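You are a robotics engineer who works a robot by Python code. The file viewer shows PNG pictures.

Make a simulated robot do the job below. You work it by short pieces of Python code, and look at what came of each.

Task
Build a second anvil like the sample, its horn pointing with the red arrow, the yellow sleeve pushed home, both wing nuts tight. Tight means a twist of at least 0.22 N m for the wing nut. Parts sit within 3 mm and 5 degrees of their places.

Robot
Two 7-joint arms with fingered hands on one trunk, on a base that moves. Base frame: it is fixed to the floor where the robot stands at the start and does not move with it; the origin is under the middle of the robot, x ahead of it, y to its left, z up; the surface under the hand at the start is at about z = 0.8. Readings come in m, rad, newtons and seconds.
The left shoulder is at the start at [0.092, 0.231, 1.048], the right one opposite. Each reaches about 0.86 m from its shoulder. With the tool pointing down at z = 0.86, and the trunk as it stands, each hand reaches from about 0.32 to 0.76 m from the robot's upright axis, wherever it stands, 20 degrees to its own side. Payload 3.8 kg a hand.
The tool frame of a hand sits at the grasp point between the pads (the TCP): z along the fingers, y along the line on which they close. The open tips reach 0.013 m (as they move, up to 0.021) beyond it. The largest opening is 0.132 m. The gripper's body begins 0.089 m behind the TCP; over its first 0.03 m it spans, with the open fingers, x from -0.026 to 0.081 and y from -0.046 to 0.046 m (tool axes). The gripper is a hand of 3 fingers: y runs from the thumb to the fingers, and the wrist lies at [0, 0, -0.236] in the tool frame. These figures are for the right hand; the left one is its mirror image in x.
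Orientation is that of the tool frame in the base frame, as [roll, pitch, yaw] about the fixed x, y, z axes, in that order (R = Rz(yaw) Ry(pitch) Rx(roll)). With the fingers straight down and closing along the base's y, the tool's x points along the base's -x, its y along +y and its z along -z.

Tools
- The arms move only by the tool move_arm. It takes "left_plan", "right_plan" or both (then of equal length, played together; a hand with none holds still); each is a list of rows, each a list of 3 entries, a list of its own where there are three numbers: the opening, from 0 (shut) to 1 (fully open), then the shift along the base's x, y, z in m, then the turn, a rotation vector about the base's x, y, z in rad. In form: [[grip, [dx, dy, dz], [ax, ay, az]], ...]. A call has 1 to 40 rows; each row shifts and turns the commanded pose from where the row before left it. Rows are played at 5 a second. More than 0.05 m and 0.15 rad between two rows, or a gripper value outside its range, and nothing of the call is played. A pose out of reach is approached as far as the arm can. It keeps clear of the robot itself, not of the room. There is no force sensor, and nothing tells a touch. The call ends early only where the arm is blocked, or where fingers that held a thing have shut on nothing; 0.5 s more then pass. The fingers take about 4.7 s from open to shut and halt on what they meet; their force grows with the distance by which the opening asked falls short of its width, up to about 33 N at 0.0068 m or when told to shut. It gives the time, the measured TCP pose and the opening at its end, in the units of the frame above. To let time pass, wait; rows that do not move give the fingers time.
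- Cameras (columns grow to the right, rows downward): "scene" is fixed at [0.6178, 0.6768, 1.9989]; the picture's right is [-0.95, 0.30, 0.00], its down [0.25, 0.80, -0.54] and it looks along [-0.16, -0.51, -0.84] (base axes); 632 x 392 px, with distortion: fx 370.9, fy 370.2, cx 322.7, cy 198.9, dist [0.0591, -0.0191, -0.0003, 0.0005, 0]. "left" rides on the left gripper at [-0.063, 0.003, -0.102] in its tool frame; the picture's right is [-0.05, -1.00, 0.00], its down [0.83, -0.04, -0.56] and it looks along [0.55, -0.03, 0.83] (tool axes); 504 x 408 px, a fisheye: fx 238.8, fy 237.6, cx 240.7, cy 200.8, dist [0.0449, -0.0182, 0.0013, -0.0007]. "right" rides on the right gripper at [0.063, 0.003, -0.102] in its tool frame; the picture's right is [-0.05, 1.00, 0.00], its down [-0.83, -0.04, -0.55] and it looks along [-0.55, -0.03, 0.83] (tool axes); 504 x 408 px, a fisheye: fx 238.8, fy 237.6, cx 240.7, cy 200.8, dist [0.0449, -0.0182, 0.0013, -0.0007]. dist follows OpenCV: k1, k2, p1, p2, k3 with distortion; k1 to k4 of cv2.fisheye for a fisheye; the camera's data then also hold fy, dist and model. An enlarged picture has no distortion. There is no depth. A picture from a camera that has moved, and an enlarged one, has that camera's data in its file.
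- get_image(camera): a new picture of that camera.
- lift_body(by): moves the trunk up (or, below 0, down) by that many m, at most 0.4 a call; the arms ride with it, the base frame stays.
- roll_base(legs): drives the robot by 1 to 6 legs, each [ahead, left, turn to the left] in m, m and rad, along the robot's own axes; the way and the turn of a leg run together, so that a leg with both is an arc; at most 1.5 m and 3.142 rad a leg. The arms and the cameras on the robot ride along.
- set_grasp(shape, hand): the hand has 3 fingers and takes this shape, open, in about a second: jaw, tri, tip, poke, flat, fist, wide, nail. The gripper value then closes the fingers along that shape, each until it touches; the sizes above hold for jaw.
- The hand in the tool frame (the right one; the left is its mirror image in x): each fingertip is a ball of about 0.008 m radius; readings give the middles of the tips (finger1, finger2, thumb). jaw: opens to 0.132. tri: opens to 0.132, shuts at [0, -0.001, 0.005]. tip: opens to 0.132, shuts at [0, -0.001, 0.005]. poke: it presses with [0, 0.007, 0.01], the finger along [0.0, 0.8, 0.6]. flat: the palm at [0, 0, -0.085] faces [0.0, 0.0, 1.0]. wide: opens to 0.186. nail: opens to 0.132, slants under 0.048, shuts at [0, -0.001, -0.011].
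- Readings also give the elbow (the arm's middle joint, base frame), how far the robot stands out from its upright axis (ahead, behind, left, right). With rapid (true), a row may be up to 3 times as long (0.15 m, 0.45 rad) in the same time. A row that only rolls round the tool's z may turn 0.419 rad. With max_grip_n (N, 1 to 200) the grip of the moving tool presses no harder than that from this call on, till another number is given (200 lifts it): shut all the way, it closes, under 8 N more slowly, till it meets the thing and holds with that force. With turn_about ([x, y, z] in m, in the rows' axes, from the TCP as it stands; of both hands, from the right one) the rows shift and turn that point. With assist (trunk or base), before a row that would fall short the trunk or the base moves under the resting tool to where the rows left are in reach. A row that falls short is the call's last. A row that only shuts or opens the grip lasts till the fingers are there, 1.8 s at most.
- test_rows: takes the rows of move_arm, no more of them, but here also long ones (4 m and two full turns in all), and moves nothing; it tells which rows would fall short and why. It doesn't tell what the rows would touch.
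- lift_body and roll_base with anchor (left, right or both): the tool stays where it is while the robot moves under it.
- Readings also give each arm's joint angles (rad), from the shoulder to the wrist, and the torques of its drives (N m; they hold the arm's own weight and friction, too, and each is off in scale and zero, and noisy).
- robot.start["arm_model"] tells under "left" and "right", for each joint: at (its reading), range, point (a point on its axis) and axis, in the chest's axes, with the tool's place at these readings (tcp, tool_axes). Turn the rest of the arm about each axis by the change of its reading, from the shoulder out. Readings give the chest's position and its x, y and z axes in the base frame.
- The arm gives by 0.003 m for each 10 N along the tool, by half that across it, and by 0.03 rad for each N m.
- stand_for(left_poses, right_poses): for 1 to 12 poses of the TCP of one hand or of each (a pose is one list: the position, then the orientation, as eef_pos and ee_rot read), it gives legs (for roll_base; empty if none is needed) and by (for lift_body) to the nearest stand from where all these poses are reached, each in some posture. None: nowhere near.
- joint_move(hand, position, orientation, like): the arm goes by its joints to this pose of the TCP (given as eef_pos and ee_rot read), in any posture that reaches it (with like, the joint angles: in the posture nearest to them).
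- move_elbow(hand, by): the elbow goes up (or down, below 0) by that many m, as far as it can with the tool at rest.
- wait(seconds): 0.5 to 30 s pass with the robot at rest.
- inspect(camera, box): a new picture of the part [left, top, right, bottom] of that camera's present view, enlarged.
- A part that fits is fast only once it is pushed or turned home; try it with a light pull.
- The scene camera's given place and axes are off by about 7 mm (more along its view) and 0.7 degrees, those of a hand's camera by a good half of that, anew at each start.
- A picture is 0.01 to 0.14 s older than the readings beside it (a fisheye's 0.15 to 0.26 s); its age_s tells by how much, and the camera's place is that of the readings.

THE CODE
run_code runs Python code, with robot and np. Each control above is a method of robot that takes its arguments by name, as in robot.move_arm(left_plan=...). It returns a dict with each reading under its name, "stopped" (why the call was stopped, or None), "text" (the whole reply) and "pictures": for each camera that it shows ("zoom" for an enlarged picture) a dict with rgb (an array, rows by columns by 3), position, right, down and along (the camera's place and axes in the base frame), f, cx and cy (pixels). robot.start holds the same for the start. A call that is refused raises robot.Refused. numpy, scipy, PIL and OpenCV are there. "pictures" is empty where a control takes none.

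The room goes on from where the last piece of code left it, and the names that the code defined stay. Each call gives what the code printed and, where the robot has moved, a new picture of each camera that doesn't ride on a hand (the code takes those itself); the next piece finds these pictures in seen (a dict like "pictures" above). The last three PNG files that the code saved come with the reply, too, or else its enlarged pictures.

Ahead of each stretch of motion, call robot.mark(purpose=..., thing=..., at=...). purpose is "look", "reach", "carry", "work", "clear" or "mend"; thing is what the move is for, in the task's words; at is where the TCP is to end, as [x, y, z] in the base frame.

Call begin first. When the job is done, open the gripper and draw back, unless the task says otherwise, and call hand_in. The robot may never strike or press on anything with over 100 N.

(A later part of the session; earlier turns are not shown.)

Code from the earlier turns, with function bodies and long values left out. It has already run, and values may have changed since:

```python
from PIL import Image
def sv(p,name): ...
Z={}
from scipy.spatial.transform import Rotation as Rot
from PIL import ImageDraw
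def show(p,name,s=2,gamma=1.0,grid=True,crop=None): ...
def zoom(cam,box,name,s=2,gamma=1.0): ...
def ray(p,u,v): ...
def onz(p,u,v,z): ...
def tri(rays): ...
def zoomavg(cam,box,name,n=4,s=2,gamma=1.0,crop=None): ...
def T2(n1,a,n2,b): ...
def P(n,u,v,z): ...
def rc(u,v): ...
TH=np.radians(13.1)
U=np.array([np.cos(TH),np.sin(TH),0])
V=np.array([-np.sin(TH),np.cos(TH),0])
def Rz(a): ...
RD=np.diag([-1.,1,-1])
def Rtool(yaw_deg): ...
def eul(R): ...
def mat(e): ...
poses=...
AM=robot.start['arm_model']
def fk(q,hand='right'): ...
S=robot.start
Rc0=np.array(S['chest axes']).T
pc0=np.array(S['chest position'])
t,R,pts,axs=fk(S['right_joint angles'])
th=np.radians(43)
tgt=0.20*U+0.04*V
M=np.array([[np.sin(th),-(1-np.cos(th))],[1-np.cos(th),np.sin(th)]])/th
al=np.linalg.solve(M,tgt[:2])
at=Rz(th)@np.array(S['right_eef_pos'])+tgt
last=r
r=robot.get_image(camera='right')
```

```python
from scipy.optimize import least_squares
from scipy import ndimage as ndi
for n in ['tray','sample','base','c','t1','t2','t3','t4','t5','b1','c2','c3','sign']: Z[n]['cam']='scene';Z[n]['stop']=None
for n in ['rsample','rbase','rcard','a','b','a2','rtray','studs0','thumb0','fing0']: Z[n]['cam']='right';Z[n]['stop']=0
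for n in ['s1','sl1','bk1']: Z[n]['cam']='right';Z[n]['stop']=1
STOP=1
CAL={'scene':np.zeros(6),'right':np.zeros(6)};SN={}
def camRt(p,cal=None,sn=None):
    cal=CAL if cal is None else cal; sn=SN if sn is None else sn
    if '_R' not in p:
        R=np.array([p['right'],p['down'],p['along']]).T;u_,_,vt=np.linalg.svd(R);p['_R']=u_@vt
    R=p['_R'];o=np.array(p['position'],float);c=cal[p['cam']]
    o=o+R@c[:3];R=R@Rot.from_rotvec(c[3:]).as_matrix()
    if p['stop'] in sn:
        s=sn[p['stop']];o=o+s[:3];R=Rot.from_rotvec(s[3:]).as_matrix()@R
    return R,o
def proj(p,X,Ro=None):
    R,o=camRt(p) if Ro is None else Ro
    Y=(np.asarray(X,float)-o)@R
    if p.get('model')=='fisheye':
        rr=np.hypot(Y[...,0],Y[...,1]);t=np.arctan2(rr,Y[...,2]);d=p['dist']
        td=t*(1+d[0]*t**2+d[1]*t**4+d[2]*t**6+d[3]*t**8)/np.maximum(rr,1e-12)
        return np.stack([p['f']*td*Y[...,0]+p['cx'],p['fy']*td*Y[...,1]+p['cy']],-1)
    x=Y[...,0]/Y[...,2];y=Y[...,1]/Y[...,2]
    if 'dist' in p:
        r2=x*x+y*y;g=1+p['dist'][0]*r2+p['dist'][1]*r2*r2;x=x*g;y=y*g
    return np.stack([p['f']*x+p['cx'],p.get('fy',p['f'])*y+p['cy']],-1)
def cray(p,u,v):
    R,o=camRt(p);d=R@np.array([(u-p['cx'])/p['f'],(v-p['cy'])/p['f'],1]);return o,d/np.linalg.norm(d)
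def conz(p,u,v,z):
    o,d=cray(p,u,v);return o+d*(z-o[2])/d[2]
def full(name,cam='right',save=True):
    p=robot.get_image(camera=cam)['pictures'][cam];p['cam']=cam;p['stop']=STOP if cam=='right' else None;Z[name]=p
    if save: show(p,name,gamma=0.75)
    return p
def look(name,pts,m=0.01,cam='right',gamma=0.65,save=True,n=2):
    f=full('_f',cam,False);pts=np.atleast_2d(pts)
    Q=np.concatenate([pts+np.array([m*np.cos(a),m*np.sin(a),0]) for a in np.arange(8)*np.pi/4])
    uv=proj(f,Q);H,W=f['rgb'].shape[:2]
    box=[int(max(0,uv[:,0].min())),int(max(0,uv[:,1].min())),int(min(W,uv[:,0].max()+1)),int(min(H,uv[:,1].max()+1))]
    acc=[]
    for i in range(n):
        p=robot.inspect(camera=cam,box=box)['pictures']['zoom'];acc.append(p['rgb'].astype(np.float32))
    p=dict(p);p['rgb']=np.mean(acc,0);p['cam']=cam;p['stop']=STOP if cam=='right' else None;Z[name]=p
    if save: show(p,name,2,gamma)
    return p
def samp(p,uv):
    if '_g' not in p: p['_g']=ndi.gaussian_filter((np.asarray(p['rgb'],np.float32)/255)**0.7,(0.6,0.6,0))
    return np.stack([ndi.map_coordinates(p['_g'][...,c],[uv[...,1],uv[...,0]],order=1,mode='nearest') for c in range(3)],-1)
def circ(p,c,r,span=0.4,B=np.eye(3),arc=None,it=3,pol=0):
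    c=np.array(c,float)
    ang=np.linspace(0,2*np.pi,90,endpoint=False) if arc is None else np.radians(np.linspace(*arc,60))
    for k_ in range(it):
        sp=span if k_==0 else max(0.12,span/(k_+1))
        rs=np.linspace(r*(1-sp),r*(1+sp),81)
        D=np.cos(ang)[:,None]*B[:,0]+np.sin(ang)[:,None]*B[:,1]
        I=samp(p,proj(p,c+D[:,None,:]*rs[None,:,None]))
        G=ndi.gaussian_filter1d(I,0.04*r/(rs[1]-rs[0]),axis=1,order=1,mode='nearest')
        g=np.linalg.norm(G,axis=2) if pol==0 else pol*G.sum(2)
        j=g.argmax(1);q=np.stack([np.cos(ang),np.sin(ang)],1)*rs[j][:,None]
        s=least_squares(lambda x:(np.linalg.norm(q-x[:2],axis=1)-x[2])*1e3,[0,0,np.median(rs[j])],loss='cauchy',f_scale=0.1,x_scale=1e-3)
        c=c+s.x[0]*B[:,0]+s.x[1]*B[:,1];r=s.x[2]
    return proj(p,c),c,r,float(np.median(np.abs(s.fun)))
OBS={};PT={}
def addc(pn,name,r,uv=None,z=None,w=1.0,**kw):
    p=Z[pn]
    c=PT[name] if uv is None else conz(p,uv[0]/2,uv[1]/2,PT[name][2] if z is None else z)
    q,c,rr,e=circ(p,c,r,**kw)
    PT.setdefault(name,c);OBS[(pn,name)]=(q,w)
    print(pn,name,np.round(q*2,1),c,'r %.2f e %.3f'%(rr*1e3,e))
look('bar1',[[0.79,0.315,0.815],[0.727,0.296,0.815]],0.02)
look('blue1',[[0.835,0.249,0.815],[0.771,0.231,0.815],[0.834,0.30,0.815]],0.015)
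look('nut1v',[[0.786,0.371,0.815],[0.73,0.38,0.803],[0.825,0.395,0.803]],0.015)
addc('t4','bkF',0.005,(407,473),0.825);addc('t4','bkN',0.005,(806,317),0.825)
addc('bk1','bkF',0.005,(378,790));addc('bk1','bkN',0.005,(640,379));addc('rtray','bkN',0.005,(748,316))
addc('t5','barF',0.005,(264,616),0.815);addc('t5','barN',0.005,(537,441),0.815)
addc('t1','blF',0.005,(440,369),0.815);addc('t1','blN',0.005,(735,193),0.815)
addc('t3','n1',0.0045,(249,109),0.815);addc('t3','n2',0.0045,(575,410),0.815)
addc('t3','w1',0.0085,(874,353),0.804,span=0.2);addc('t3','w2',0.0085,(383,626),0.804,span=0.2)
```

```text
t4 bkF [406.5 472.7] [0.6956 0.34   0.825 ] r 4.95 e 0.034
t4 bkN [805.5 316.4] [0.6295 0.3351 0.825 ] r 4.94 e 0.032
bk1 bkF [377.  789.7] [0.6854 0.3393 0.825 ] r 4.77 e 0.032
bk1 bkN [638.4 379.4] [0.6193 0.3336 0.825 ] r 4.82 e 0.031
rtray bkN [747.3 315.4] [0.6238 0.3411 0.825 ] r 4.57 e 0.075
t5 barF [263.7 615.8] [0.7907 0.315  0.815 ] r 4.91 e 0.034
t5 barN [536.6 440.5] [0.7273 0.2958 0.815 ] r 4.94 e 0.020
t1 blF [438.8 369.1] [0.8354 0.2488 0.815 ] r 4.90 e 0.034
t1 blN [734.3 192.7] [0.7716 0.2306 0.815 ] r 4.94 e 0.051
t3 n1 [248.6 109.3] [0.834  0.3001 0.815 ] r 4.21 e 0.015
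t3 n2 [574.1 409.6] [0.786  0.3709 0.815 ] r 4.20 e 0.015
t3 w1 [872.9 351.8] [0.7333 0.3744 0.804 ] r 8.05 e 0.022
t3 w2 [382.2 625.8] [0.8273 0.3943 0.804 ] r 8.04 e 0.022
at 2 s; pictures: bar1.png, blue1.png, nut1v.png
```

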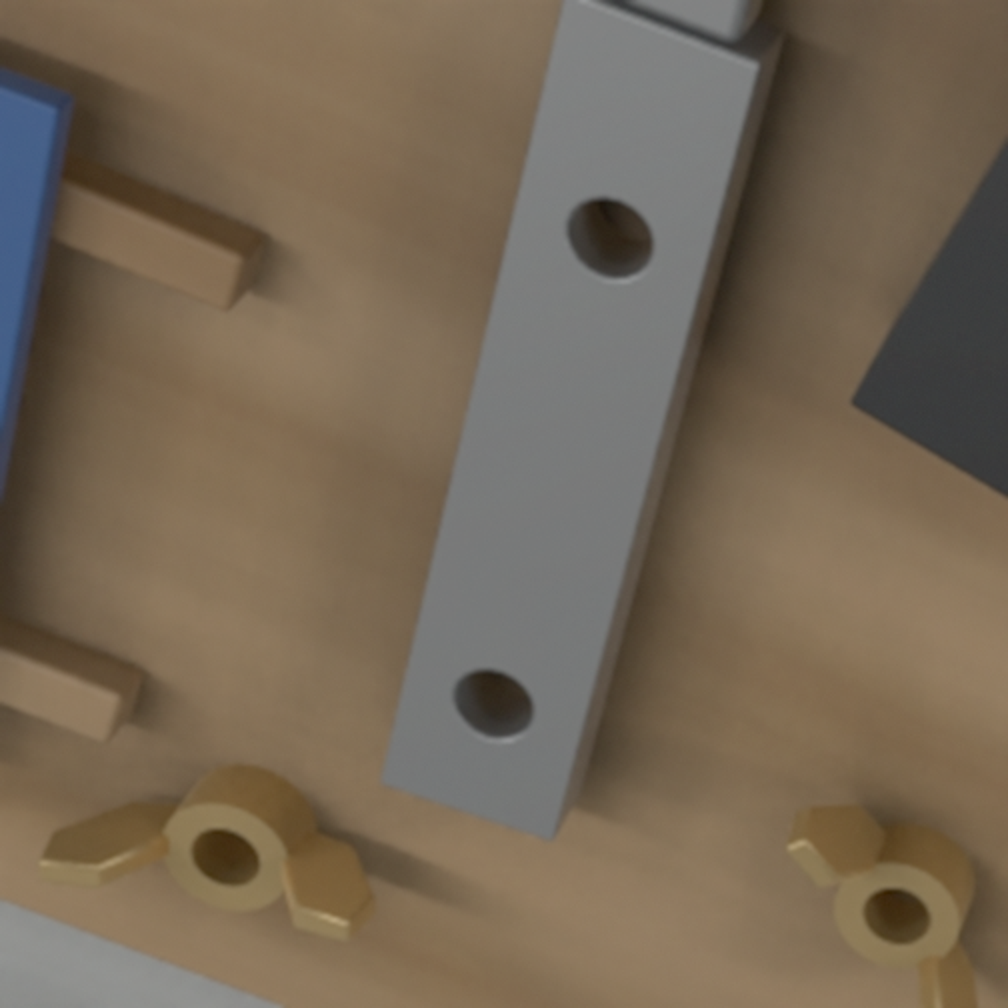

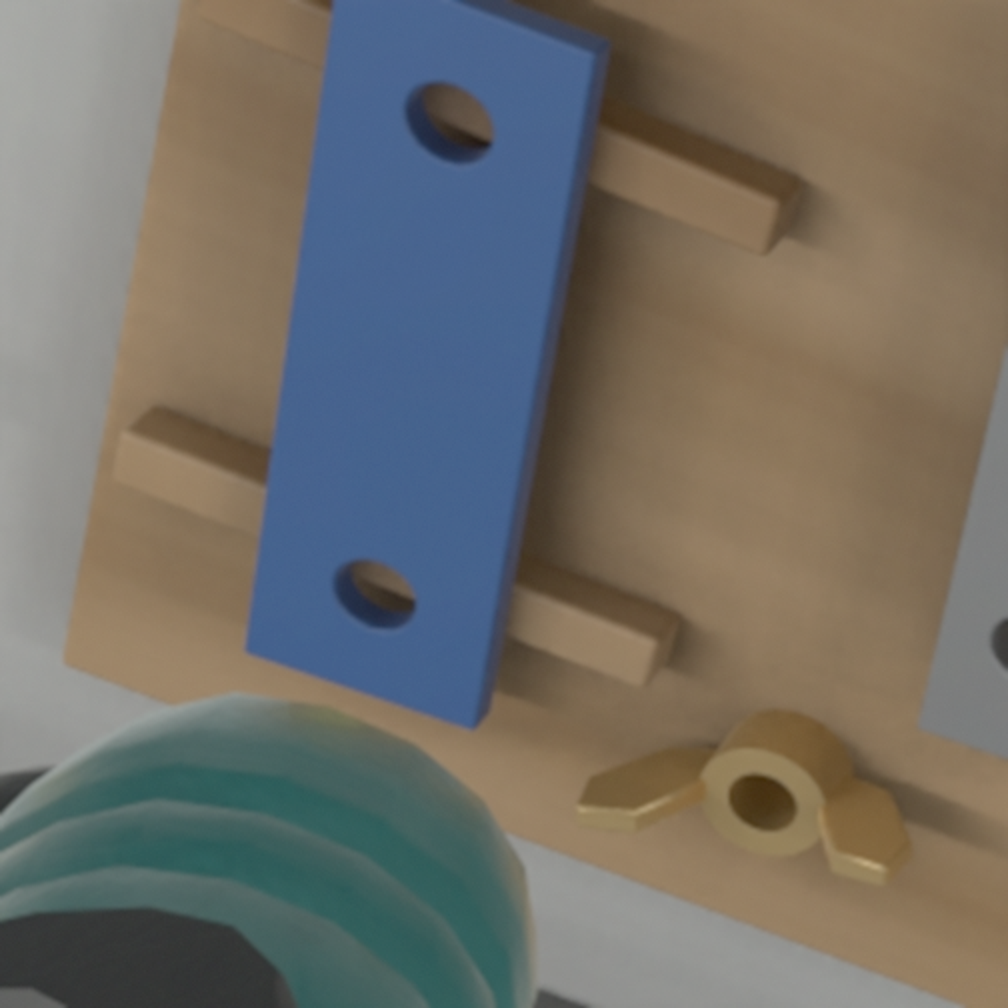

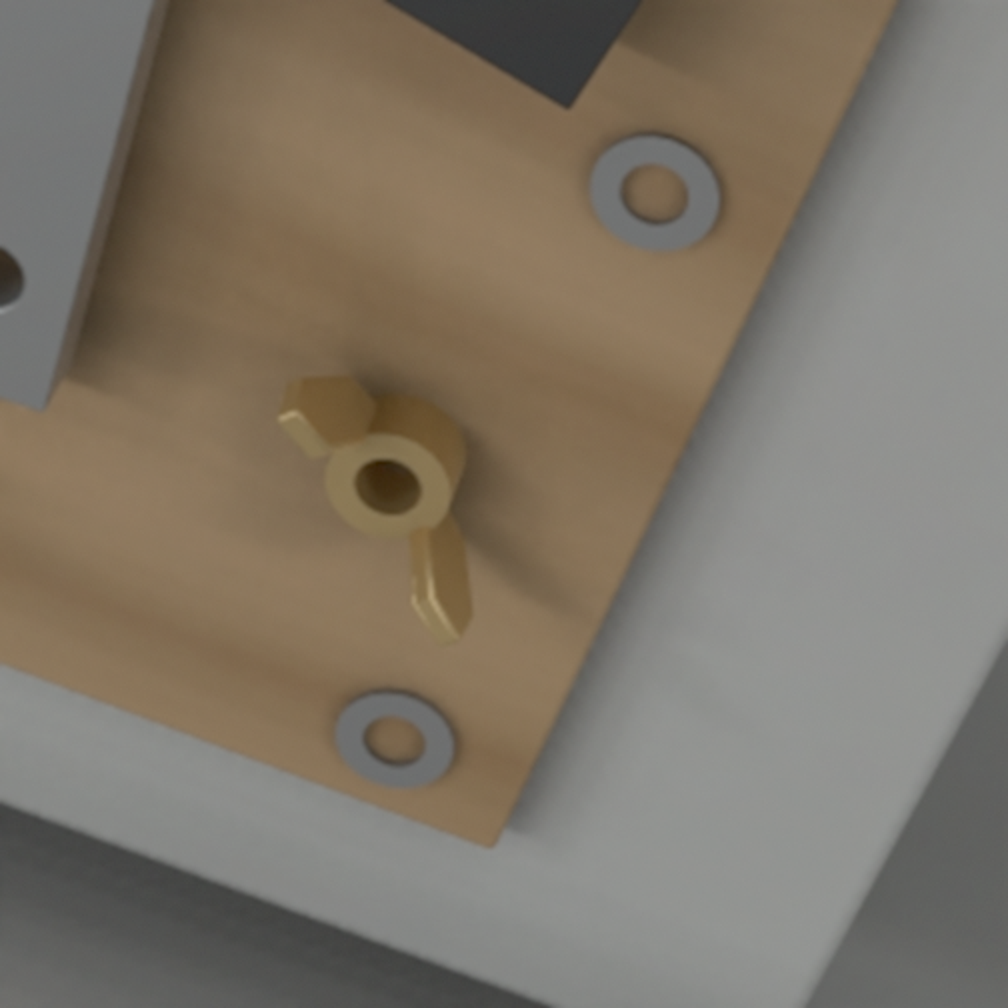

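```python
addc('bar1','barF',0.005,(493,705));addc('bar1','barN',0.005,(610,238));addc('bar1','n1',0.0042,(225,857))
addc('blue1','blF',0.005,(375,594));addc('blue1','blN',0.005,(450,122))
addc('nut1v','n2',0.0042,(388,486));addc('nut1v','w1',0.008,(655,193),span=0.2);addc('nut1v','w2',0.008,(395,739),span=0.2)
addc('c2','snR',0.0042,(621,380),0.857);addc('a2','snR',0.0042,(540,613));addc('s1','snR',0.0042,(421,587))
addc('c3','snF',0.0042,(582,202),0.858);addc('b','snF',0.0042,(282,376));addc('s1','snF',0.0042,(547,823))
addc('b1','stN',0.003,(682,196),0.856);addc('b1','stF',0.003,(397,310),0.856)
def addp(pn,name,uv,z=None,w=0.5):
    q=np.array(uv)/2-0.25
    if name not in PT: PT[name]=conz(Z[pn],*q,z)
    OBS[(pn,name)]=(q,w)
for n,a,b,c in [('l1',(833,402),(571,283),(211,807)),('l2',(869,484),(672,268),(283,841)),('l3',(709,551),(720,350),(309,924)),('l4',(674,467),(622,365),(241,895))]:
    addp('b1',n,a,0.808);addp('rbase',n,(b[0],b[1]*1008/816));addp('s1',n,c)
addp('rbase','stN',(418,455*1008/816),w=0.3);addp('rbase','stF',(518,588*1008/816),w=0.3)
for n,a,b in [('sl1',(341,302),(338,832)),('sl2',(206,447),(514,983)),('sl3',(311,514),(650,890))]:
    addp('c',n,a,0.808);addp('a',n,b)
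SAMEZ=[('snR','snF'),('stN','stF'),('bkF','bkN'),('barF','barN'),('blF','blN'),('n1','n2'),('w1','w2'),('l1','l3'),('l2','l4'),('l1','sl1')]
EXTRA=[]
def BA(verbose=True):
    names=sorted({n for _,n in OBS});stops=sorted({Z[pn]['stop'] for pn,_ in OBS if Z[pn]['stop'] is not None})
    views={}
    for (pn,n),(q,w) in OBS.items(): views.setdefault(pn,[]).append((names.index(n),q,w))
    views={pn:(np.array([a for a,_,_ in v]),np.array([b for _,b,_ in v]),np.array([c for _,_,c in v])) for pn,v in views.items()}
    X0=np.array([PT[n] for n in names])
    x0=np.concatenate([CAL['scene'],CAL['right']]+[SN.get(s,np.zeros(6)) for s in stops]+[X0.ravel()])
    def un(x): return {'scene':x[:6],'right':x[6:12]},{s:x[12+6*i:18+6*i] for i,s in enumerate(stops)},x[12+6*len(stops):].reshape(-1,3)
    def res(x):
        cal,sn,X=un(x);o=[]
        for pn,(ii,q,w) in views.items():
            o.append(((proj(Z[pn],X[ii],camRt(Z[pn],cal,sn))-q)*w[:,None]/0.5).ravel())
        o.append(cal['scene']/np.array([.007,.007,.012,.01,.01,.01]));o.append(cal['right']/np.array([.003,.003,.005,.005,.005,.005]))
        for s in stops:o.append(sn[s]/np.array([.0004]*3+[.001]*3))
        o.append(np.array([(X[names.index(a),2]-X[names.index(b),2])/0.0001 for a,b in SAMEZ]))
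        o.append(((X-X0)/0.05).ravel())
        for f_ in EXTRA:o.append(f_(cal,sn,dict(zip(names,X))))
        return np.concatenate(o)
    s=least_squares(res,x0,x_scale=1e-3,loss='soft_l1',f_scale=2.5)
    cal,sn,X=un(s.x);CAL.update(cal);SN.update(sn);PT.update(dict(zip(names,X)))
    sd=np.sqrt(np.diag(np.linalg.inv(s.jac.T@s.jac)))
    print('cost',s.cost,len(s.fun),'\nscene',CAL['scene']*1e3,'\nright',CAL['right']*1e3,'+-',sd[6:12]*1e3)
    if verbose:
        for s_ in stops:print(s_,np.round(SN[s_]*1e3,2))
        for n,e in zip(names,un(sd)[2]):print(n,PT[n],np.round(e*1e3,1))
    for (pn,n),(q,w) in OBS.items():
        e=np.linalg.norm(proj(Z[pn],PT[n])-q)
        if e*w>1.5:print('big',pn,n,e)
BA()
# nominal camera in tool frame
TC=np.array([0.063,0.003,-0.102])
R0=mat(S['right_ee_rot']);print(R0.T@Z['a']['_R'],R0.T@(Z['a']['position']-np.array(S['right_eef_pos'])))
R1=mat(last['right_ee_rot']);print(R1.T@Z['bk1']['_R'],R1.T@(Z['bk1']['position']-np.array(last['right_eef_pos'])))
print(last['right_ee_rot'],last['right_eef_pos'])
```

```text
bar1 barF [492.8 703. ] [0.78   0.3152 0.815 ] r 4.74 e 0.034
bar1 barN [609.4 237.4] [0.7168 0.2952 0.815 ] r 4.81 e 0.031
bar1 n1 [224.7 856.6] [0.822  0.3002 0.815 ] r 4.17 e 0.016
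blue1 blF [373.9 593.4] [0.8253 0.2497 0.815 ] r 4.75 e 0.032
blue1 blN [448.6 121.9] [0.7619 0.2306 0.815 ] r 4.80 e 0.031
nut1v n2 [387.  486.3] [0.7742 0.3704 0.815 ] r 4.19 e 0.027
nut1v w1 [653.6 193.8] [0.7228 0.3745 0.804 ] r 8.06 e 0.024
nut1v w2 [393.4 740.7] [0.8165 0.3956 0.804 ] r 8.06 e 0.023
c2 snR [620.4 379.6] [ 0.6521 -0.0544  0.857 ] r 4.27 e 0.028
a2 snR [539.5 613.5] [ 0.6517 -0.0538  0.857 ] r 4.31 e 0.028
s1 snR [419.9 586.9] [ 0.6457 -0.0565  0.857 ] r 3.99 e 0.073
c3 snF [581.1 201.6] [ 0.7038 -0.0126  0.858 ] r 4.25 e 0.029
b snF [282.2 377.3] [ 0.7033 -0.0111  0.858 ] r 4.31 e 0.029
s1 snF [546.2 822.6] [ 0.6966 -0.0136  0.858 ] r 3.91 e 0.086
b1 stN [679.6 193.5] [ 0.846  -0.2149  0.856 ] r 3.05 e 0.051
b1 stF [395.1 307.5] [ 0.9112 -0.2026  0.856 ] r 3.07 e 0.050
cost 5.695481538836606 195 
scene [ -0.6865   0.7946  -1.6726   7.5913   2.8405 -11.0537] 
right [-0.1222  0.2793  0.9759  1.7177 -8.6413 -3.2574] +- [2.1124 2.4651 3.7014 1.6779 2.6458 3.0986]
0 [ 0.   -0.   -0.14 -0.07  0.   -0.97]
1 [ 0.    0.    0.14 -0.22 -0.1   0.91]
barF [0.7826 0.3119 0.8156] [4.2 2.9 4.8]
barN [0.7193 0.292  0.8156] [3.8 2.7 4.8]
bkF [0.6874 0.3361 0.8263] [3.7 2.7 4.8]
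bkN [0.6213 0.3305 0.8263] [3.3 2.4 4.8]
blF [0.8276 0.2464 0.8166] [4.5 3.1 4.8]
blN [0.7641 0.2274 0.8166] [4.1 2.8 4.8]
l1 [ 0.8243 -0.1856  0.8102] [4.9 3.8 4.8]
l2 [ 0.819  -0.1599  0.8104] [4.8 3.7 4.8]
l3 [ 0.8565 -0.1523  0.8102] [5.  3.8 4.8]
l4 [ 0.8618 -0.1779  0.8104] [5.1 3.9 4.8]
n1 [0.8262 0.2968 0.8138] [4.4 3.1 4.8]
n2 [0.7777 0.3673 0.8138] [4.2 3.  4.8]
sl1 [ 0.7163 -0.0808  0.8102] [4.2 3.1 4.8]
sl2 [ 0.7458 -0.0565  0.8104] [4.3 3.2 4.8]
sl3 [ 0.7293 -0.0365  0.8103] [4.2 3.1 4.8]
snF [ 0.6986 -0.0162  0.8613] [3.9 2.9 4.6]
snR [ 0.6473 -0.0581  0.8613] [3.7 2.9 4.6]
stF [ 0.9076 -0.2046  0.8579] [5.3 4.1 4.7]
stN [ 0.8426 -0.2181  0.8579] [5.  3.9 4.7]
w1 [0.7246 0.3709 0.8055] [3.9 2.8 4.9]
w2 [0.8182 0.3919 0.8055] [4.4 3.2 4.9]
[[-0.0513 -0.832  -0.5524]
 [ 0.9987 -0.0438 -0.0267]
 [-0.002  -0.5531  0.8331]] [ 0.0623  0.0039 -0.1026]
[[-0.0526 -0.8314 -0.5533]
 [ 0.9986 -0.0438 -0.0291]
 [-0.     -0.554   0.8325]] [ 0.0616  0.0024 -0.1031]
[-3.142, 0.002, -2.387] [0.5462, 0.3357, 1.1227]
at 2 s; pictures: none, as the robot has not moved
```

```python
from scipy.interpolate import PchipInterpolator
RCT=np.array([[-0.0523,-0.8315,-0.5531],[0.9986,-0.0437,-0.0288],[0,-0.5538,0.8326]]);u_,_,vt=np.linalg.svd(RCT);RCT=u_@vt
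def toolpose(p):
    camRt(p);R=p['_R']@RCT.T;return np.array(p['position'])-R@TC,R
cp,cR=toolpose(Z['bk1']);cp=(cp+np.array(last['right_eef_pos']))/2
CMD={'p':cp,'R':cR,'g':1.0};LOG=[]
def yawof(R): return np.degrees(np.arctan2(-R[1,0],-R[0,0]))
def rep(r):
    R=mat(r['right_ee_rot'])
    print('t',r['clock'],'stopped',r['stopped'],'| pos',np.array(r['right_eef_pos']),'err mm',np.round((np.array(r['right_eef_pos'])-CMD['p'])*1e3,1),'rot err mrad',np.round(Rot.from_matrix(R@CMD['R'].T).as_rotvec()*1e3,0),'yaw %.1f'%yawof(R),'w',r['right_width'])
    print('   q',r['right_joint angles'],'tau',r['right_joint torques'],'tips',r['right_fingertips'])
def play(ps,Rs,gs,test=False,quiet=False,**kw):
    global last,STOP
    rows=[];p0,R0=CMD['p'],CMD['R']
    for p,R,g in zip(ps,Rs,gs):
        rows.append([float(g),[float(v) for v in p-p0],[float(v) for v in Rot.from_matrix(R@R0.T).as_rotvec()]]);p0,R0=p,R
    if test:
        print(len(rows),'rows',robot.test_rows(right_plan=rows)['text']);return
    r=robot.move_arm(right_plan=rows,**kw)
    CMD.update(p=np.array(p0),R=R0,g=float(gs[-1]));last=r;STOP+=1
    LOG.append((STOP,dict(CMD),{k:v for k,v in r.items() if k!='pictures'}))
    if not quiet: rep(r)
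    if r['stopped']: print(r['text'])
    return r
def path(pts,R=None,g=None,step=0.04,rstep=0.13,n=None,rwin=(0,1),gwin=(0,1),rv=None,smooth=0.03):
    pts=np.vstack([CMD['p'],np.atleast_2d(pts)])
    d=np.r_[0,np.cumsum(np.linalg.norm(np.diff(pts,axis=0),axis=1)+1e-9)]
    s=np.linspace(0,d[-1],801);Q=np.stack([np.interp(s,d,pts[:,i]) for i in range(3)],1)
    if len(pts)>2:
        E=np.vstack([2*Q[0]-Q[:0:-1],Q,2*Q[-1]-Q[-2::-1]])
        Q=ndi.gaussian_filter1d(E,min(200,smooth/2/(s[1]-s[0])),axis=0)[800:1601]
    s=np.r_[0,np.cumsum(np.linalg.norm(np.diff(Q,axis=0),axis=1)+1e-12)];L=s[-1]
    if rv is None: rv=np.zeros(3) if R is None else Rot.from_matrix(R@CMD['R'].T).as_rotvec()
    g=CMD['g'] if g is None else g
    for N in ([n] if n else range(1,41)):
        i=np.arange(N);w=np.minimum(1,np.minimum((i+1)/2.5,(N-i)/3.0));f=np.cumsum(w)/w.sum()
        fr=np.clip((f-rwin[0])/(rwin[1]-rwin[0]),0,1)
        if np.diff(np.r_[0,f]).max()*L<=step and np.diff(np.r_[0,fr]).max()*np.linalg.norm(rv)<=rstep:break
    fg=np.clip(((i+1)/N-gwin[0])/(gwin[1]-gwin[0]),0,1)
    ps=np.stack([np.interp(f*L,s,Q[:,j]) for j in range(3)],1);ps[-1]=pts[-1]
    return ps,[Rot.from_rotvec(rv*x).as_matrix()@CMD['R'] for x in fr],CMD['g']+(g-CMD['g'])*fg
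def mark(pu,th,at): robot.mark(purpose=pu,thing=th,at=[round(float(v),4) for v in at])
def ang(a,b): d=PT[b]-PT[a];return np.degrees(np.arctan2(d[1],d[0]))
c=(PT['bkF']+PT['bkN'])/2;print(c,ang('bkN','bkF'),CMD)
pl=path([[c[0],c[1],0.87]],Rtool(ang('bkN','bkF')),0.42,n=11)
play(*pl,test=True)
mark('reach','black block',[c[0],c[1],0.822])
play(*pl);print(last['pictures'].keys())
full('r2');look('bk2N',PT['bkN'],0.012);look('bk2F',PT['bkF'],0.012)
print(toolpose(Z['r2']),toolpose(Z['bk2F'])[0])
```

```text
[0.6543 0.3333 0.8263] 4.831832603966451 {'p': array([0.547 , 0.336 , 1.1233]), 'R': array([[-0.7287, -0.6848,  0.0014],
       [-0.6848,  0.7287,  0.0017],
       [-0.0022,  0.0003, -1.    ]]), 'g': 1.0}
11 rows every row is in reach
right fingertips at the last pose, as now bent (base frame): [[0.636, 0.406, 0.865], [0.66, 0.408, 0.865], [0.66, 0.259, 0.866]]
t 5.1 stopped None | pos [0.6535 0.3335 0.8706] err mm [-0.8  0.2  0.6] rot err mrad [-6. -0. -1.] yaw 4.8 w 0.0567
   q [2.243, 1.134, -1.496, 1.808, 1.829, -1.499, 0.246] tau [14.26, 4.33, 7.28, -0.81, -0.14, 0.15, 0.11] tips [[0.012, 0.0369, 0.005], [-0.0115, 0.0375, 0.0052], [0.0001, -0.0352, 0.0041]]
dict_keys([])
(array([0.655 , 0.3333, 0.87  ]), array([[-0.9965, -0.0837,  0.0022],
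       [-0.0838,  0.9965, -0.0044],
       [-0.0018, -0.0045, -1.    ]])) [0.655  0.3333 0.87  ]
at 5 s; pictures: scene, r2.png, bk2N.png, bk2F.png
```

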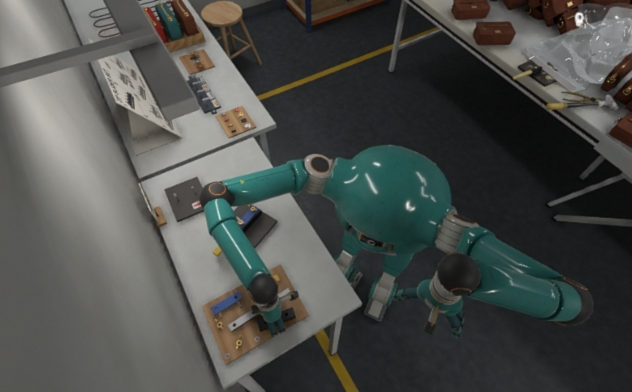

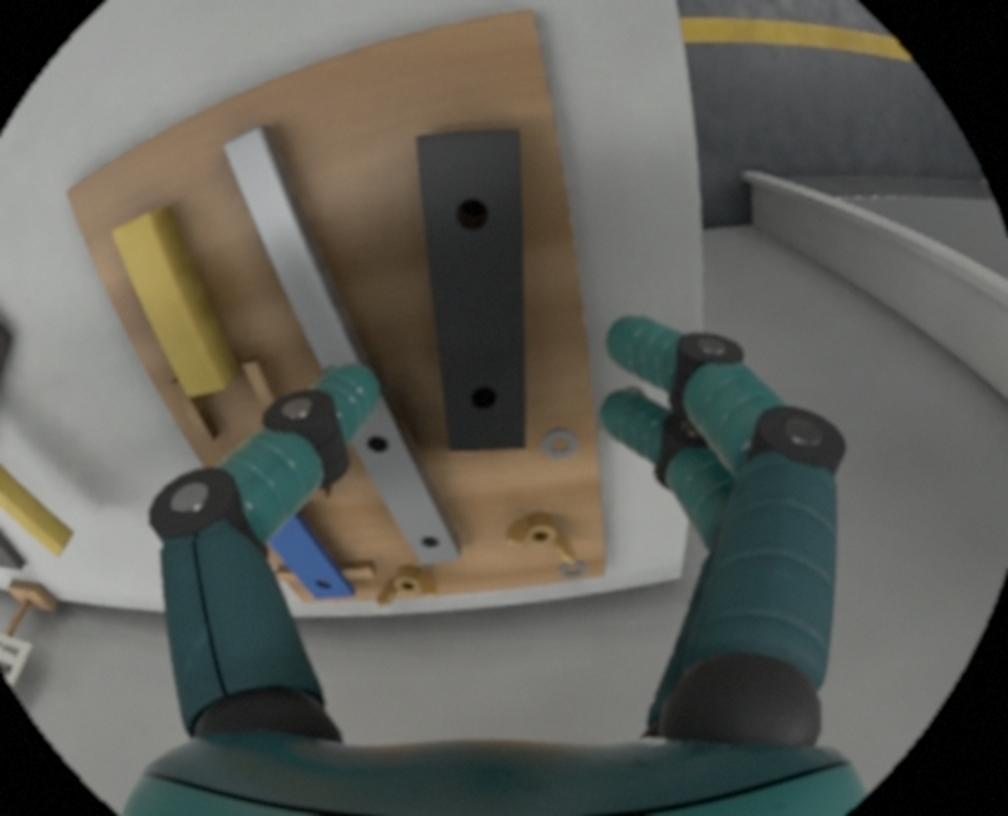

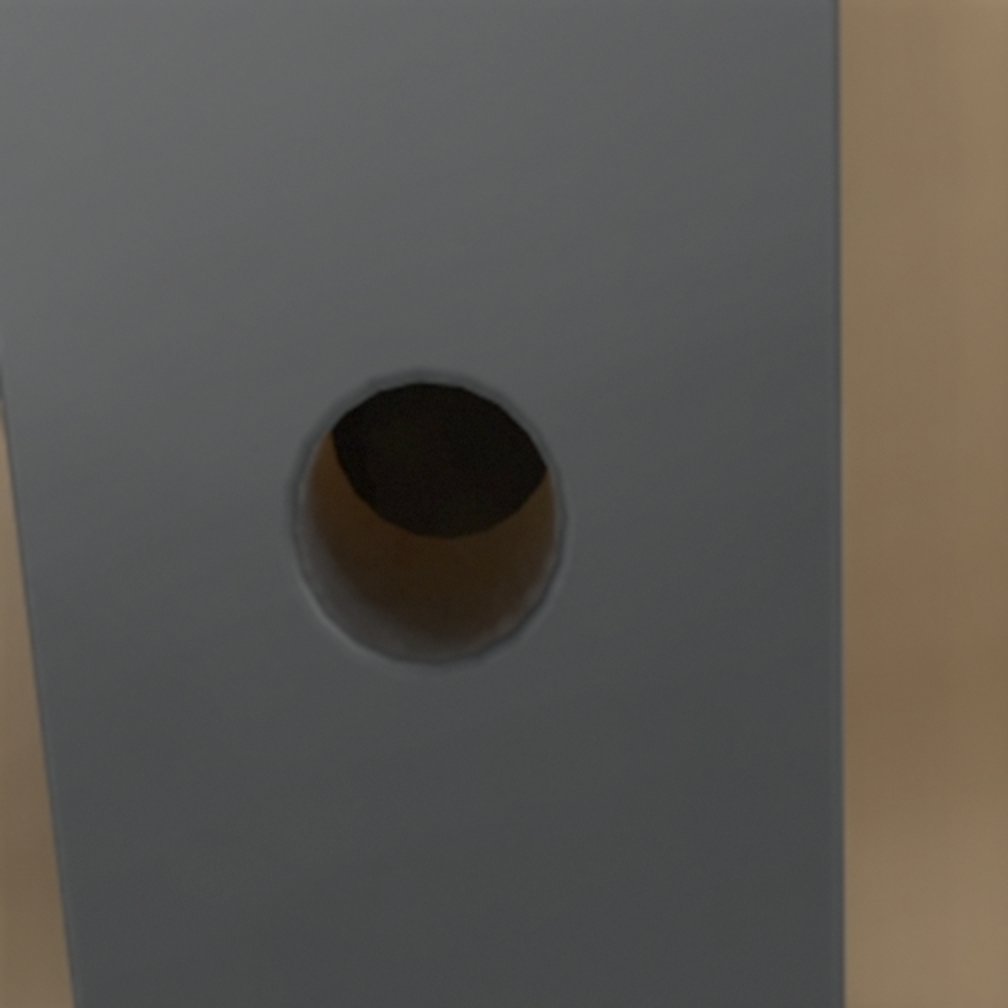

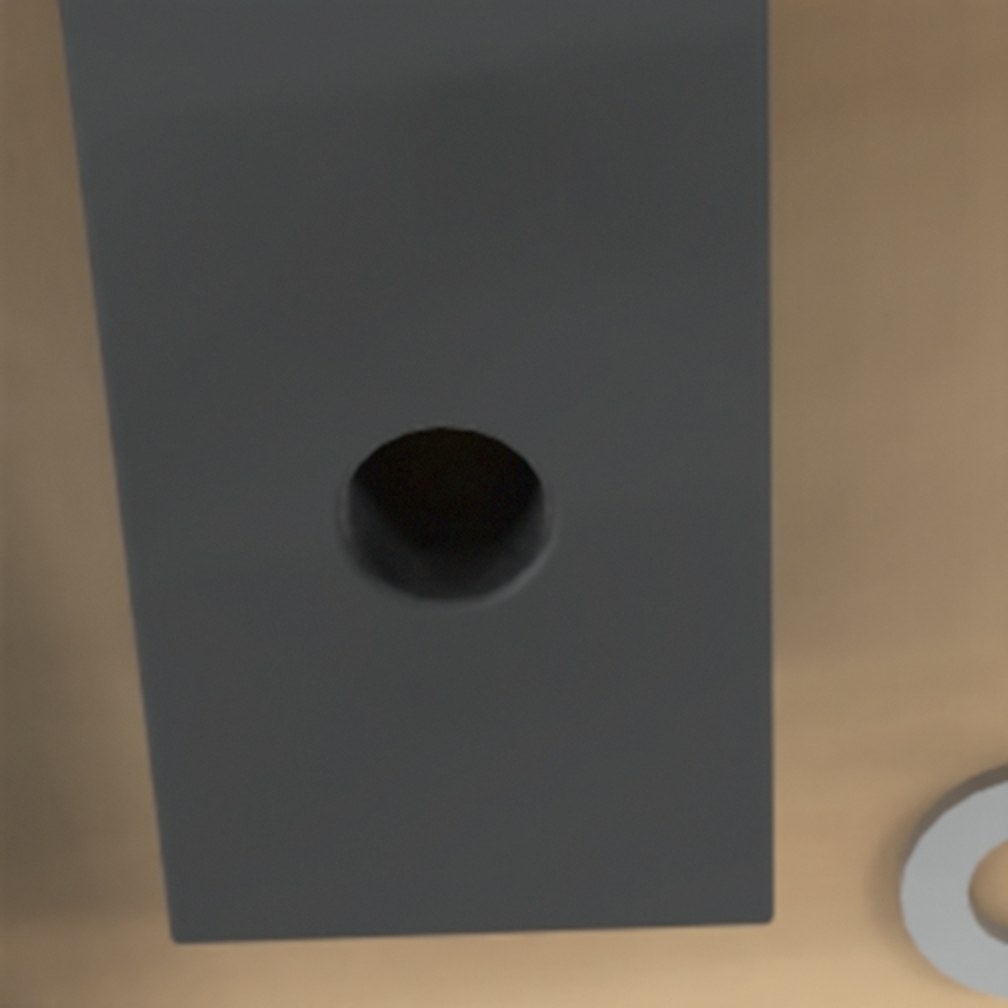

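```python
addc('bk2N','bkN',0.005,(430,518),w=0.4);addc('bk2F','bkF',0.005,(446,516),w=0.4)
RAD=dict(barN=.0048,barF=.0048,blN=.0048,blF=.0048,n1=.0042,n2=.0042,w1=.008,w2=.008,snR=.0042,snF=.0042,stN=.003,stF=.003)
def auto(names,w=0.5):
    for n in names:
        pn='%s_%d'%(n,STOP);look(pn,PT[n],0.012,save=False);addc(pn,n,RAD[n],w=w,span=0.25 if n[0]=='w' else 0.45)
auto(['barN','barF','w1','n1','n2'])
BA()
def overlay(pn,curves,name=None,gamma=0.65,col=(255,0,0),s=2):
    p=Z[pn];im=show(p,'_tmp',s,gamma);d=ImageDraw.Draw(im)
    for C in curves:
        uv=(proj(p,np.asarray(C))+0.5)*s-0.5
        d.line([tuple(x) for x in uv],fill=col,width=1)
    im.save((name or pn)+'.png');import os;os.remove('_tmp.png');return im
def ring(c,r,B=np.eye(3)):
    a=np.linspace(0,2*np.pi,50);return np.asarray(c)+r*(np.cos(a)[:,None]*B[:,0]+np.sin(a)[:,None]*B[:,1])
def facing(p,c):
    R,o=camRt(p);z=(c-o)/np.linalg.norm(c-o);x=R[:,0]-z*(R[:,0]@z);x/=np.linalg.norm(x);return np.array([x,np.cross(z,x),z]).T
tp,tR=toolpose(Z['r2']);tips=[tp+tR@np.array(t) for t in last['right_fingertips']]
look('th2',tips[2],0.012,save=False);look('fi2',tips[:2],0.012,save=False)
for n in ['th2','fi2']: overlay(n,[ring(t,0.008,facing(Z[n],t)) for t in tips])
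```

```text
bk2N bkN [428.8 526.9] [0.6216 0.3278 0.8263] r 4.87 e 0.053
bk2F bkF [444.5 514.9] [0.6876 0.3334 0.8263] r 4.77 e 0.033
barN_2 barN [451.3 513.6] [0.7198 0.2891 0.8156] r 4.88 e 0.019
barF_2 barF [492.5 502.7] [0.7829 0.3111 0.8156] r 3.03 e 0.158
w1_2 w1 [495.7 505.1] [0.7245 0.3702 0.8055] r 6.26 e 0.319
n1_2 n1 [482.2 508.1] [0.8265 0.2953 0.8138] r 5.44 e 0.349
n2_2 n2 [508.3 499.6] [0.7777 0.3678 0.8138] r 5.04 e 0.271
cost 90.42747589943932 215 
scene [ 2.6384 -0.3269  2.27    8.5493  2.56   -9.2865] 
right [  1.1358  -1.6922  -2.5998   0.0745 -11.7117  -0.521 ] +- [1.1321 2.1305 3.1217 1.4563 1.4015 1.9293]
0 [-0.02 -0.07 -0.2  -0.08  0.62 -0.06]
1 [-0.   -0.09  0.08 -0.28  0.76  3.68]
2 [ 0.03  0.16  0.11 -0.41 -1.6  -4.4 ]
barF [0.7782 0.3103 0.8195] [1.2 1.3 3.7]
barN [0.7151 0.2901 0.8195] [1.1 1.2 3.7]
bkF [0.6835 0.3341 0.8298] [1.1 1.2 3.7]
bkN [0.6179 0.3287 0.8298] [1.  1.1 3.7]
blF [0.8229 0.2448 0.8206] [1.3 1.3 3.7]
blN [0.7597 0.2261 0.8206] [1.2 1.3 3.7]
l1 [ 0.8192 -0.1856  0.8139] [1.6 1.5 3.7]
l2 [ 0.814  -0.1599  0.8141] [1.6 1.5 3.8]
l3 [ 0.8513 -0.1525  0.8139] [1.6 1.5 3.7]
l4 [ 0.8566 -0.178   0.8141] [1.6 1.6 3.8]
n1 [0.8216 0.2949 0.8178] [1.3 1.4 3.8]
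n2 [0.7734 0.3655 0.8178] [1.2 1.4 3.8]
sl1 [ 0.7118 -0.0808  0.8139] [1.4 1.3 3.7]
sl2 [ 0.7412 -0.0567  0.8143] [1.4 1.3 3.8]
sl3 [ 0.7247 -0.0368  0.8141] [1.4 1.3 3.7]
snF [ 0.6942 -0.0164  0.8649] [1.2 1.2 3.7]
snR [ 0.643  -0.058   0.8649] [1.2 1.2 3.7]
stF [ 0.9021 -0.2046  0.8615] [1.6 1.7 3.8]
stN [ 0.8373 -0.2179  0.8615] [1.6 1.6 3.8]
w1 [0.7204 0.3692 0.8096] [1.2 1.3 3.8]
w2 [0.8137 0.3896 0.8096] [1.3 1.4 3.8]
big bk2F bkF 4.388463466025163
big barN_2 barN 5.6729094615108
big barF_2 barF 3.5537460364509412
big w1_2 w1 5.65962554755124
big n2_2 n2 12.083445597875748
at 5 s; pictures: th2.png, fi2.png
```

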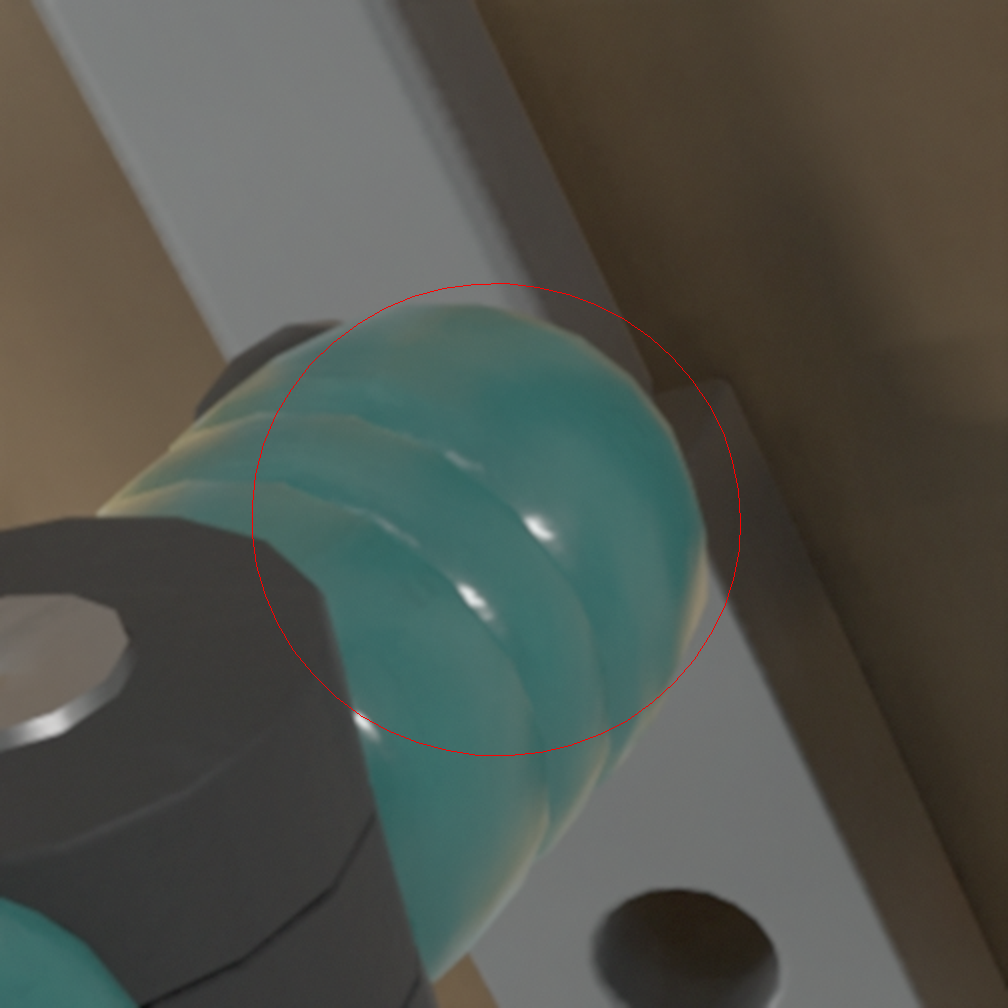

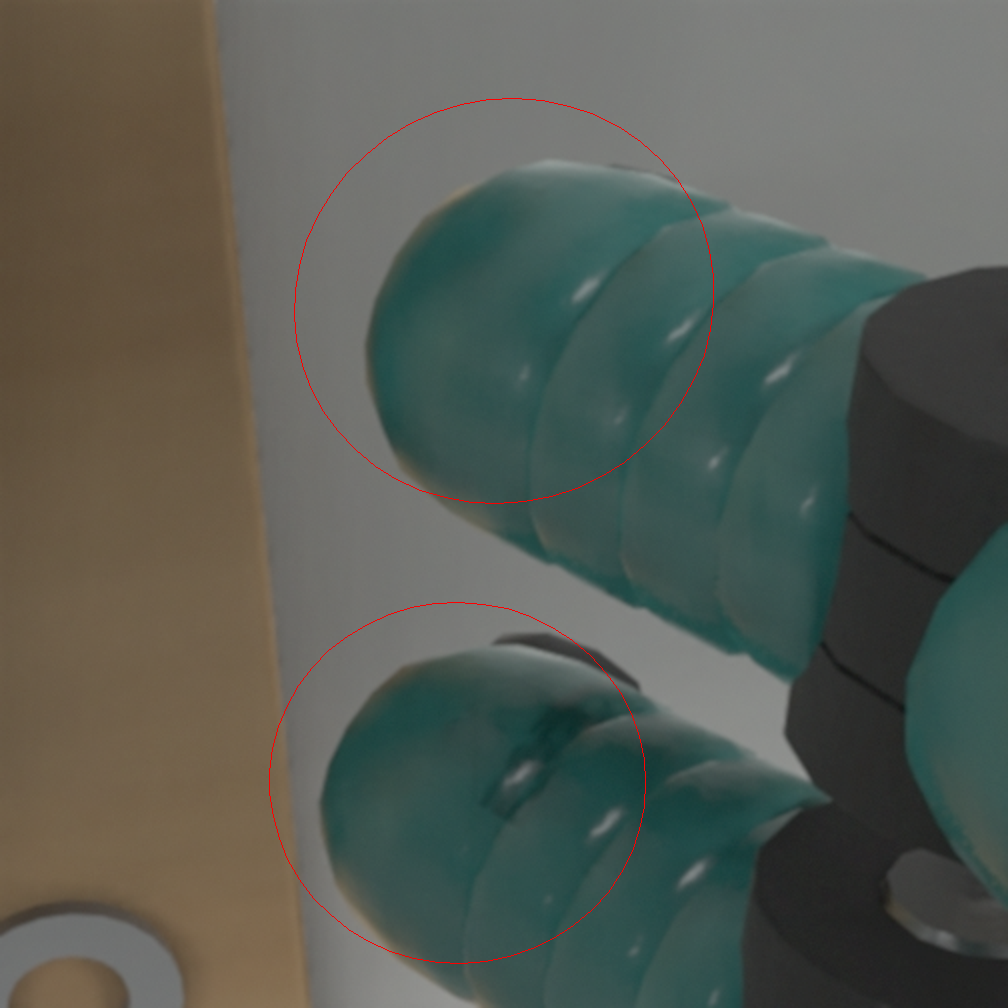

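```python
for n in ['barF','w1','n1','n2']: del OBS[(n+'_2',n)]
BA(False)
for n in ['barF','w1','n1','n2']: addc(n+'_2',n,RAD[n],w=0.5,span=0.2 if n[0]=='w' else 0.35)
BA(False)
TIPO=[]
def tipobs(pn,t,uv,arc):
    p=Z[pn];tp,tR=toolpose(p);X=tp+tR@np.array(t);o,d=cray(p,uv[0]/2,uv[1]/2);c=o+d*np.linalg.norm(X-o)
    q,c,r,e=circ(p,c,0.0079,span=0.15,B=facing(p,c),arc=arc)
    print(pn,q*2,'r',r*1e3,e);TIPO.append((pn,X,q,np.linalg.norm(X-o)))
ft=last['right_fingertips'];f0=S['right_fingertips']
tipobs('th2',ft[2],(452,550),(-105,25));tipobs('fi2',ft[0],(570,358),(135,275));tipobs('fi2',ft[1],(505,818),(135,265))
tipobs('thumb0',f0[2],(518,552),(-130,15));tipobs('fing0',f0[0],(505,335),(160,300));tipobs('fing0',f0[1],(360,795),(160,280))
def tipres(cal,sn,X):
    return np.concatenate([(proj(Z[pn],x,camRt(Z[pn],cal,{}))-q)/Z[pn]['f']*d/0.0004 for pn,x,q,d in TIPO])
print(tipres(CAL,SN,None)*0.4)
EXTRA[:]=[tipres];BA();print(tipres(CAL,SN,None)*0.4)
```

```text
cost 7.140634640677577 207 
scene [-0.294  -0.4769  0.8083  8.6359  4.713  -8.3191] 
right [  0.4868  -1.0034  -2.1511   1.8897 -11.0302  -1.4356] +- [1.1965 2.0978 3.0816 1.5714 1.4315 2.0067]
barF_2 barF [461.3 505.9] [0.7794 0.3093 0.8187] r 4.80 e 0.041
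w1_2 w1 [459.5 510.8] [0.7217 0.3683 0.8085] r 8.04 e 0.024
n1_2 n1 [463.5 513.4] [0.823  0.2941 0.8169] r 4.26 e 0.013
n2_2 n2 [457.6 506.8] [0.7747 0.3646 0.8169] r 4.28 e 0.013
cost 7.4036859037614295 215 
scene [-0.4118 -0.1238  0.9685  8.8751  4.8105 -8.4182] 
right [  0.5128  -0.9666  -2.0956   2.1627 -10.9458  -1.4196] +- [1.1083 2.0928 3.0764 1.417  1.3665 1.8797]
th2 [461.8645 536.4986] r 7.818903081506021 0.03509237144109925
fi2 [547.3989 350.0753] r 7.0049994023875 0.04128576814843143
fi2 [486.6383 810.8286] r 7.101971787344195 0.04211119224030446
thumb0 [530.275  536.8892] r 8.27266339201351 0.05168830584408816
fing0 [486.0518 301.721 ] r 6.793865649281823 0.06792401224346103
fing0 [372.397  805.4327] r 8.22828345033345 0.10352725757008241
[ 1.4708 -0.9446 -1.4448 -2.1094 -1.0661 -1.3054 -2.276  -1.1594  2.9087 -1.1361  0.8878 -2.1189]
cost 42.15908418711818 227 
scene [ 1.2447 -1.8157  2.1442  8.646   4.6642 -8.4583] 
right [  0.0214  -2.0814  -4.0545   2.5027 -10.5307  -1.1551] +- [0.3279 0.2385 0.4403 1.2967 1.3665 1.4303]
0 [ 0.15 -0.23 -0.22 -0.85 -0.14 -1.56]
1 [-0.28  0.42 -0.04  0.57  0.51  0.97]
2 [ 0.13 -0.16  0.26 -0.03 -0.05 -0.01]
barF [0.777  0.3085 0.8198] [0.7 0.5 0.8]
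barN [0.714  0.2888 0.8198] [0.6 0.5 0.8]
bkF [0.6823 0.3329 0.8302] [0.6 0.5 0.8]
bkN [0.6166 0.3275 0.8303] [0.5 0.4 0.8]
blF [0.8216 0.2432 0.8208] [0.8 0.6 0.8]
blN [0.7584 0.2245 0.8208] [0.7 0.5 0.8]
l1 [ 0.817  -0.1869  0.8146] [1.1 0.9 1. ]
l2 [ 0.8118 -0.1612  0.8148] [1.1 0.9 1.1]
l3 [ 0.8491 -0.1538  0.8146] [1.1 0.9 1. ]
l4 [ 0.8544 -0.1793  0.8148] [1.2 0.9 1.1]
n1 [0.8203 0.2934 0.8181] [0.8 0.6 0.8]
n2 [0.7723 0.3637 0.8181] [0.7 0.5 0.8]
sl1 [ 0.7098 -0.0821  0.8146] [0.9 0.6 1. ]
sl2 [ 0.7393 -0.0581  0.8149] [0.9 0.6 1. ]
sl3 [ 0.7229 -0.0382  0.8147] [0.9 0.6 1. ]
snF [ 0.6924 -0.0177  0.8656] [0.7 0.5 0.7]
snR [ 0.6412 -0.0593  0.8656] [0.7 0.5 0.7]
stF [ 0.8998 -0.206   0.8622] [1.1 1.  1.2]
stN [ 0.8351 -0.2192  0.8622] [1.1 1.  1.2]
w1 [0.7195 0.3674 0.8097] [0.6 0.5 0.8]
w2 [0.8127 0.388  0.8097] [0.8 0.6 0.8]
[ 2.4689  0.3095 -1.618  -0.613  -1.2018 -0.1535 -0.5016  0.2168  1.9535  0.5703  0.0872 -0.8362]
at 5 s; pictures: none, as the robot has not moved
```

```python
look('th2b',tips[2],0.012,save=False);look('fi2b',tips[:2],0.012,save=False)
print(toolpose(Z['th2b']),Z['th2b']['age_s'],Z['th2']['age_s'])
for n in ['th2b','fi2b']: overlay(n,[ring(t,0.008,facing(Z[n],t)) for t in tips])
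tp0,tR0=toolpose(Z['fing0']);t0=[tp0+tR0@np.array(t) for t in f0]
a=overlay('fing0',[ring(t,0.008,facing(Z['fing0'],t)) for t in t0],'o');b=overlay('thumb0',[ring(t,0.008,facing(Z['fing0'],t)) for t in t0],'o')
im=Image.new('RGB',(2016,1008));im.paste(b,(0,0));im.paste(a,(1008,0));im.resize((1512,756),Image.LANCZOS).save('o.png')
```

```text
(array([0.655 , 0.3333, 0.87  ]), array([[-0.9965, -0.0837,  0.0022],
       [-0.0838,  0.9965, -0.0044],
       [-0.0018, -0.0045, -1.    ]])) 0.213 0.213
at 5 s; pictures: th2b.png, fi2b.png, o.png
```

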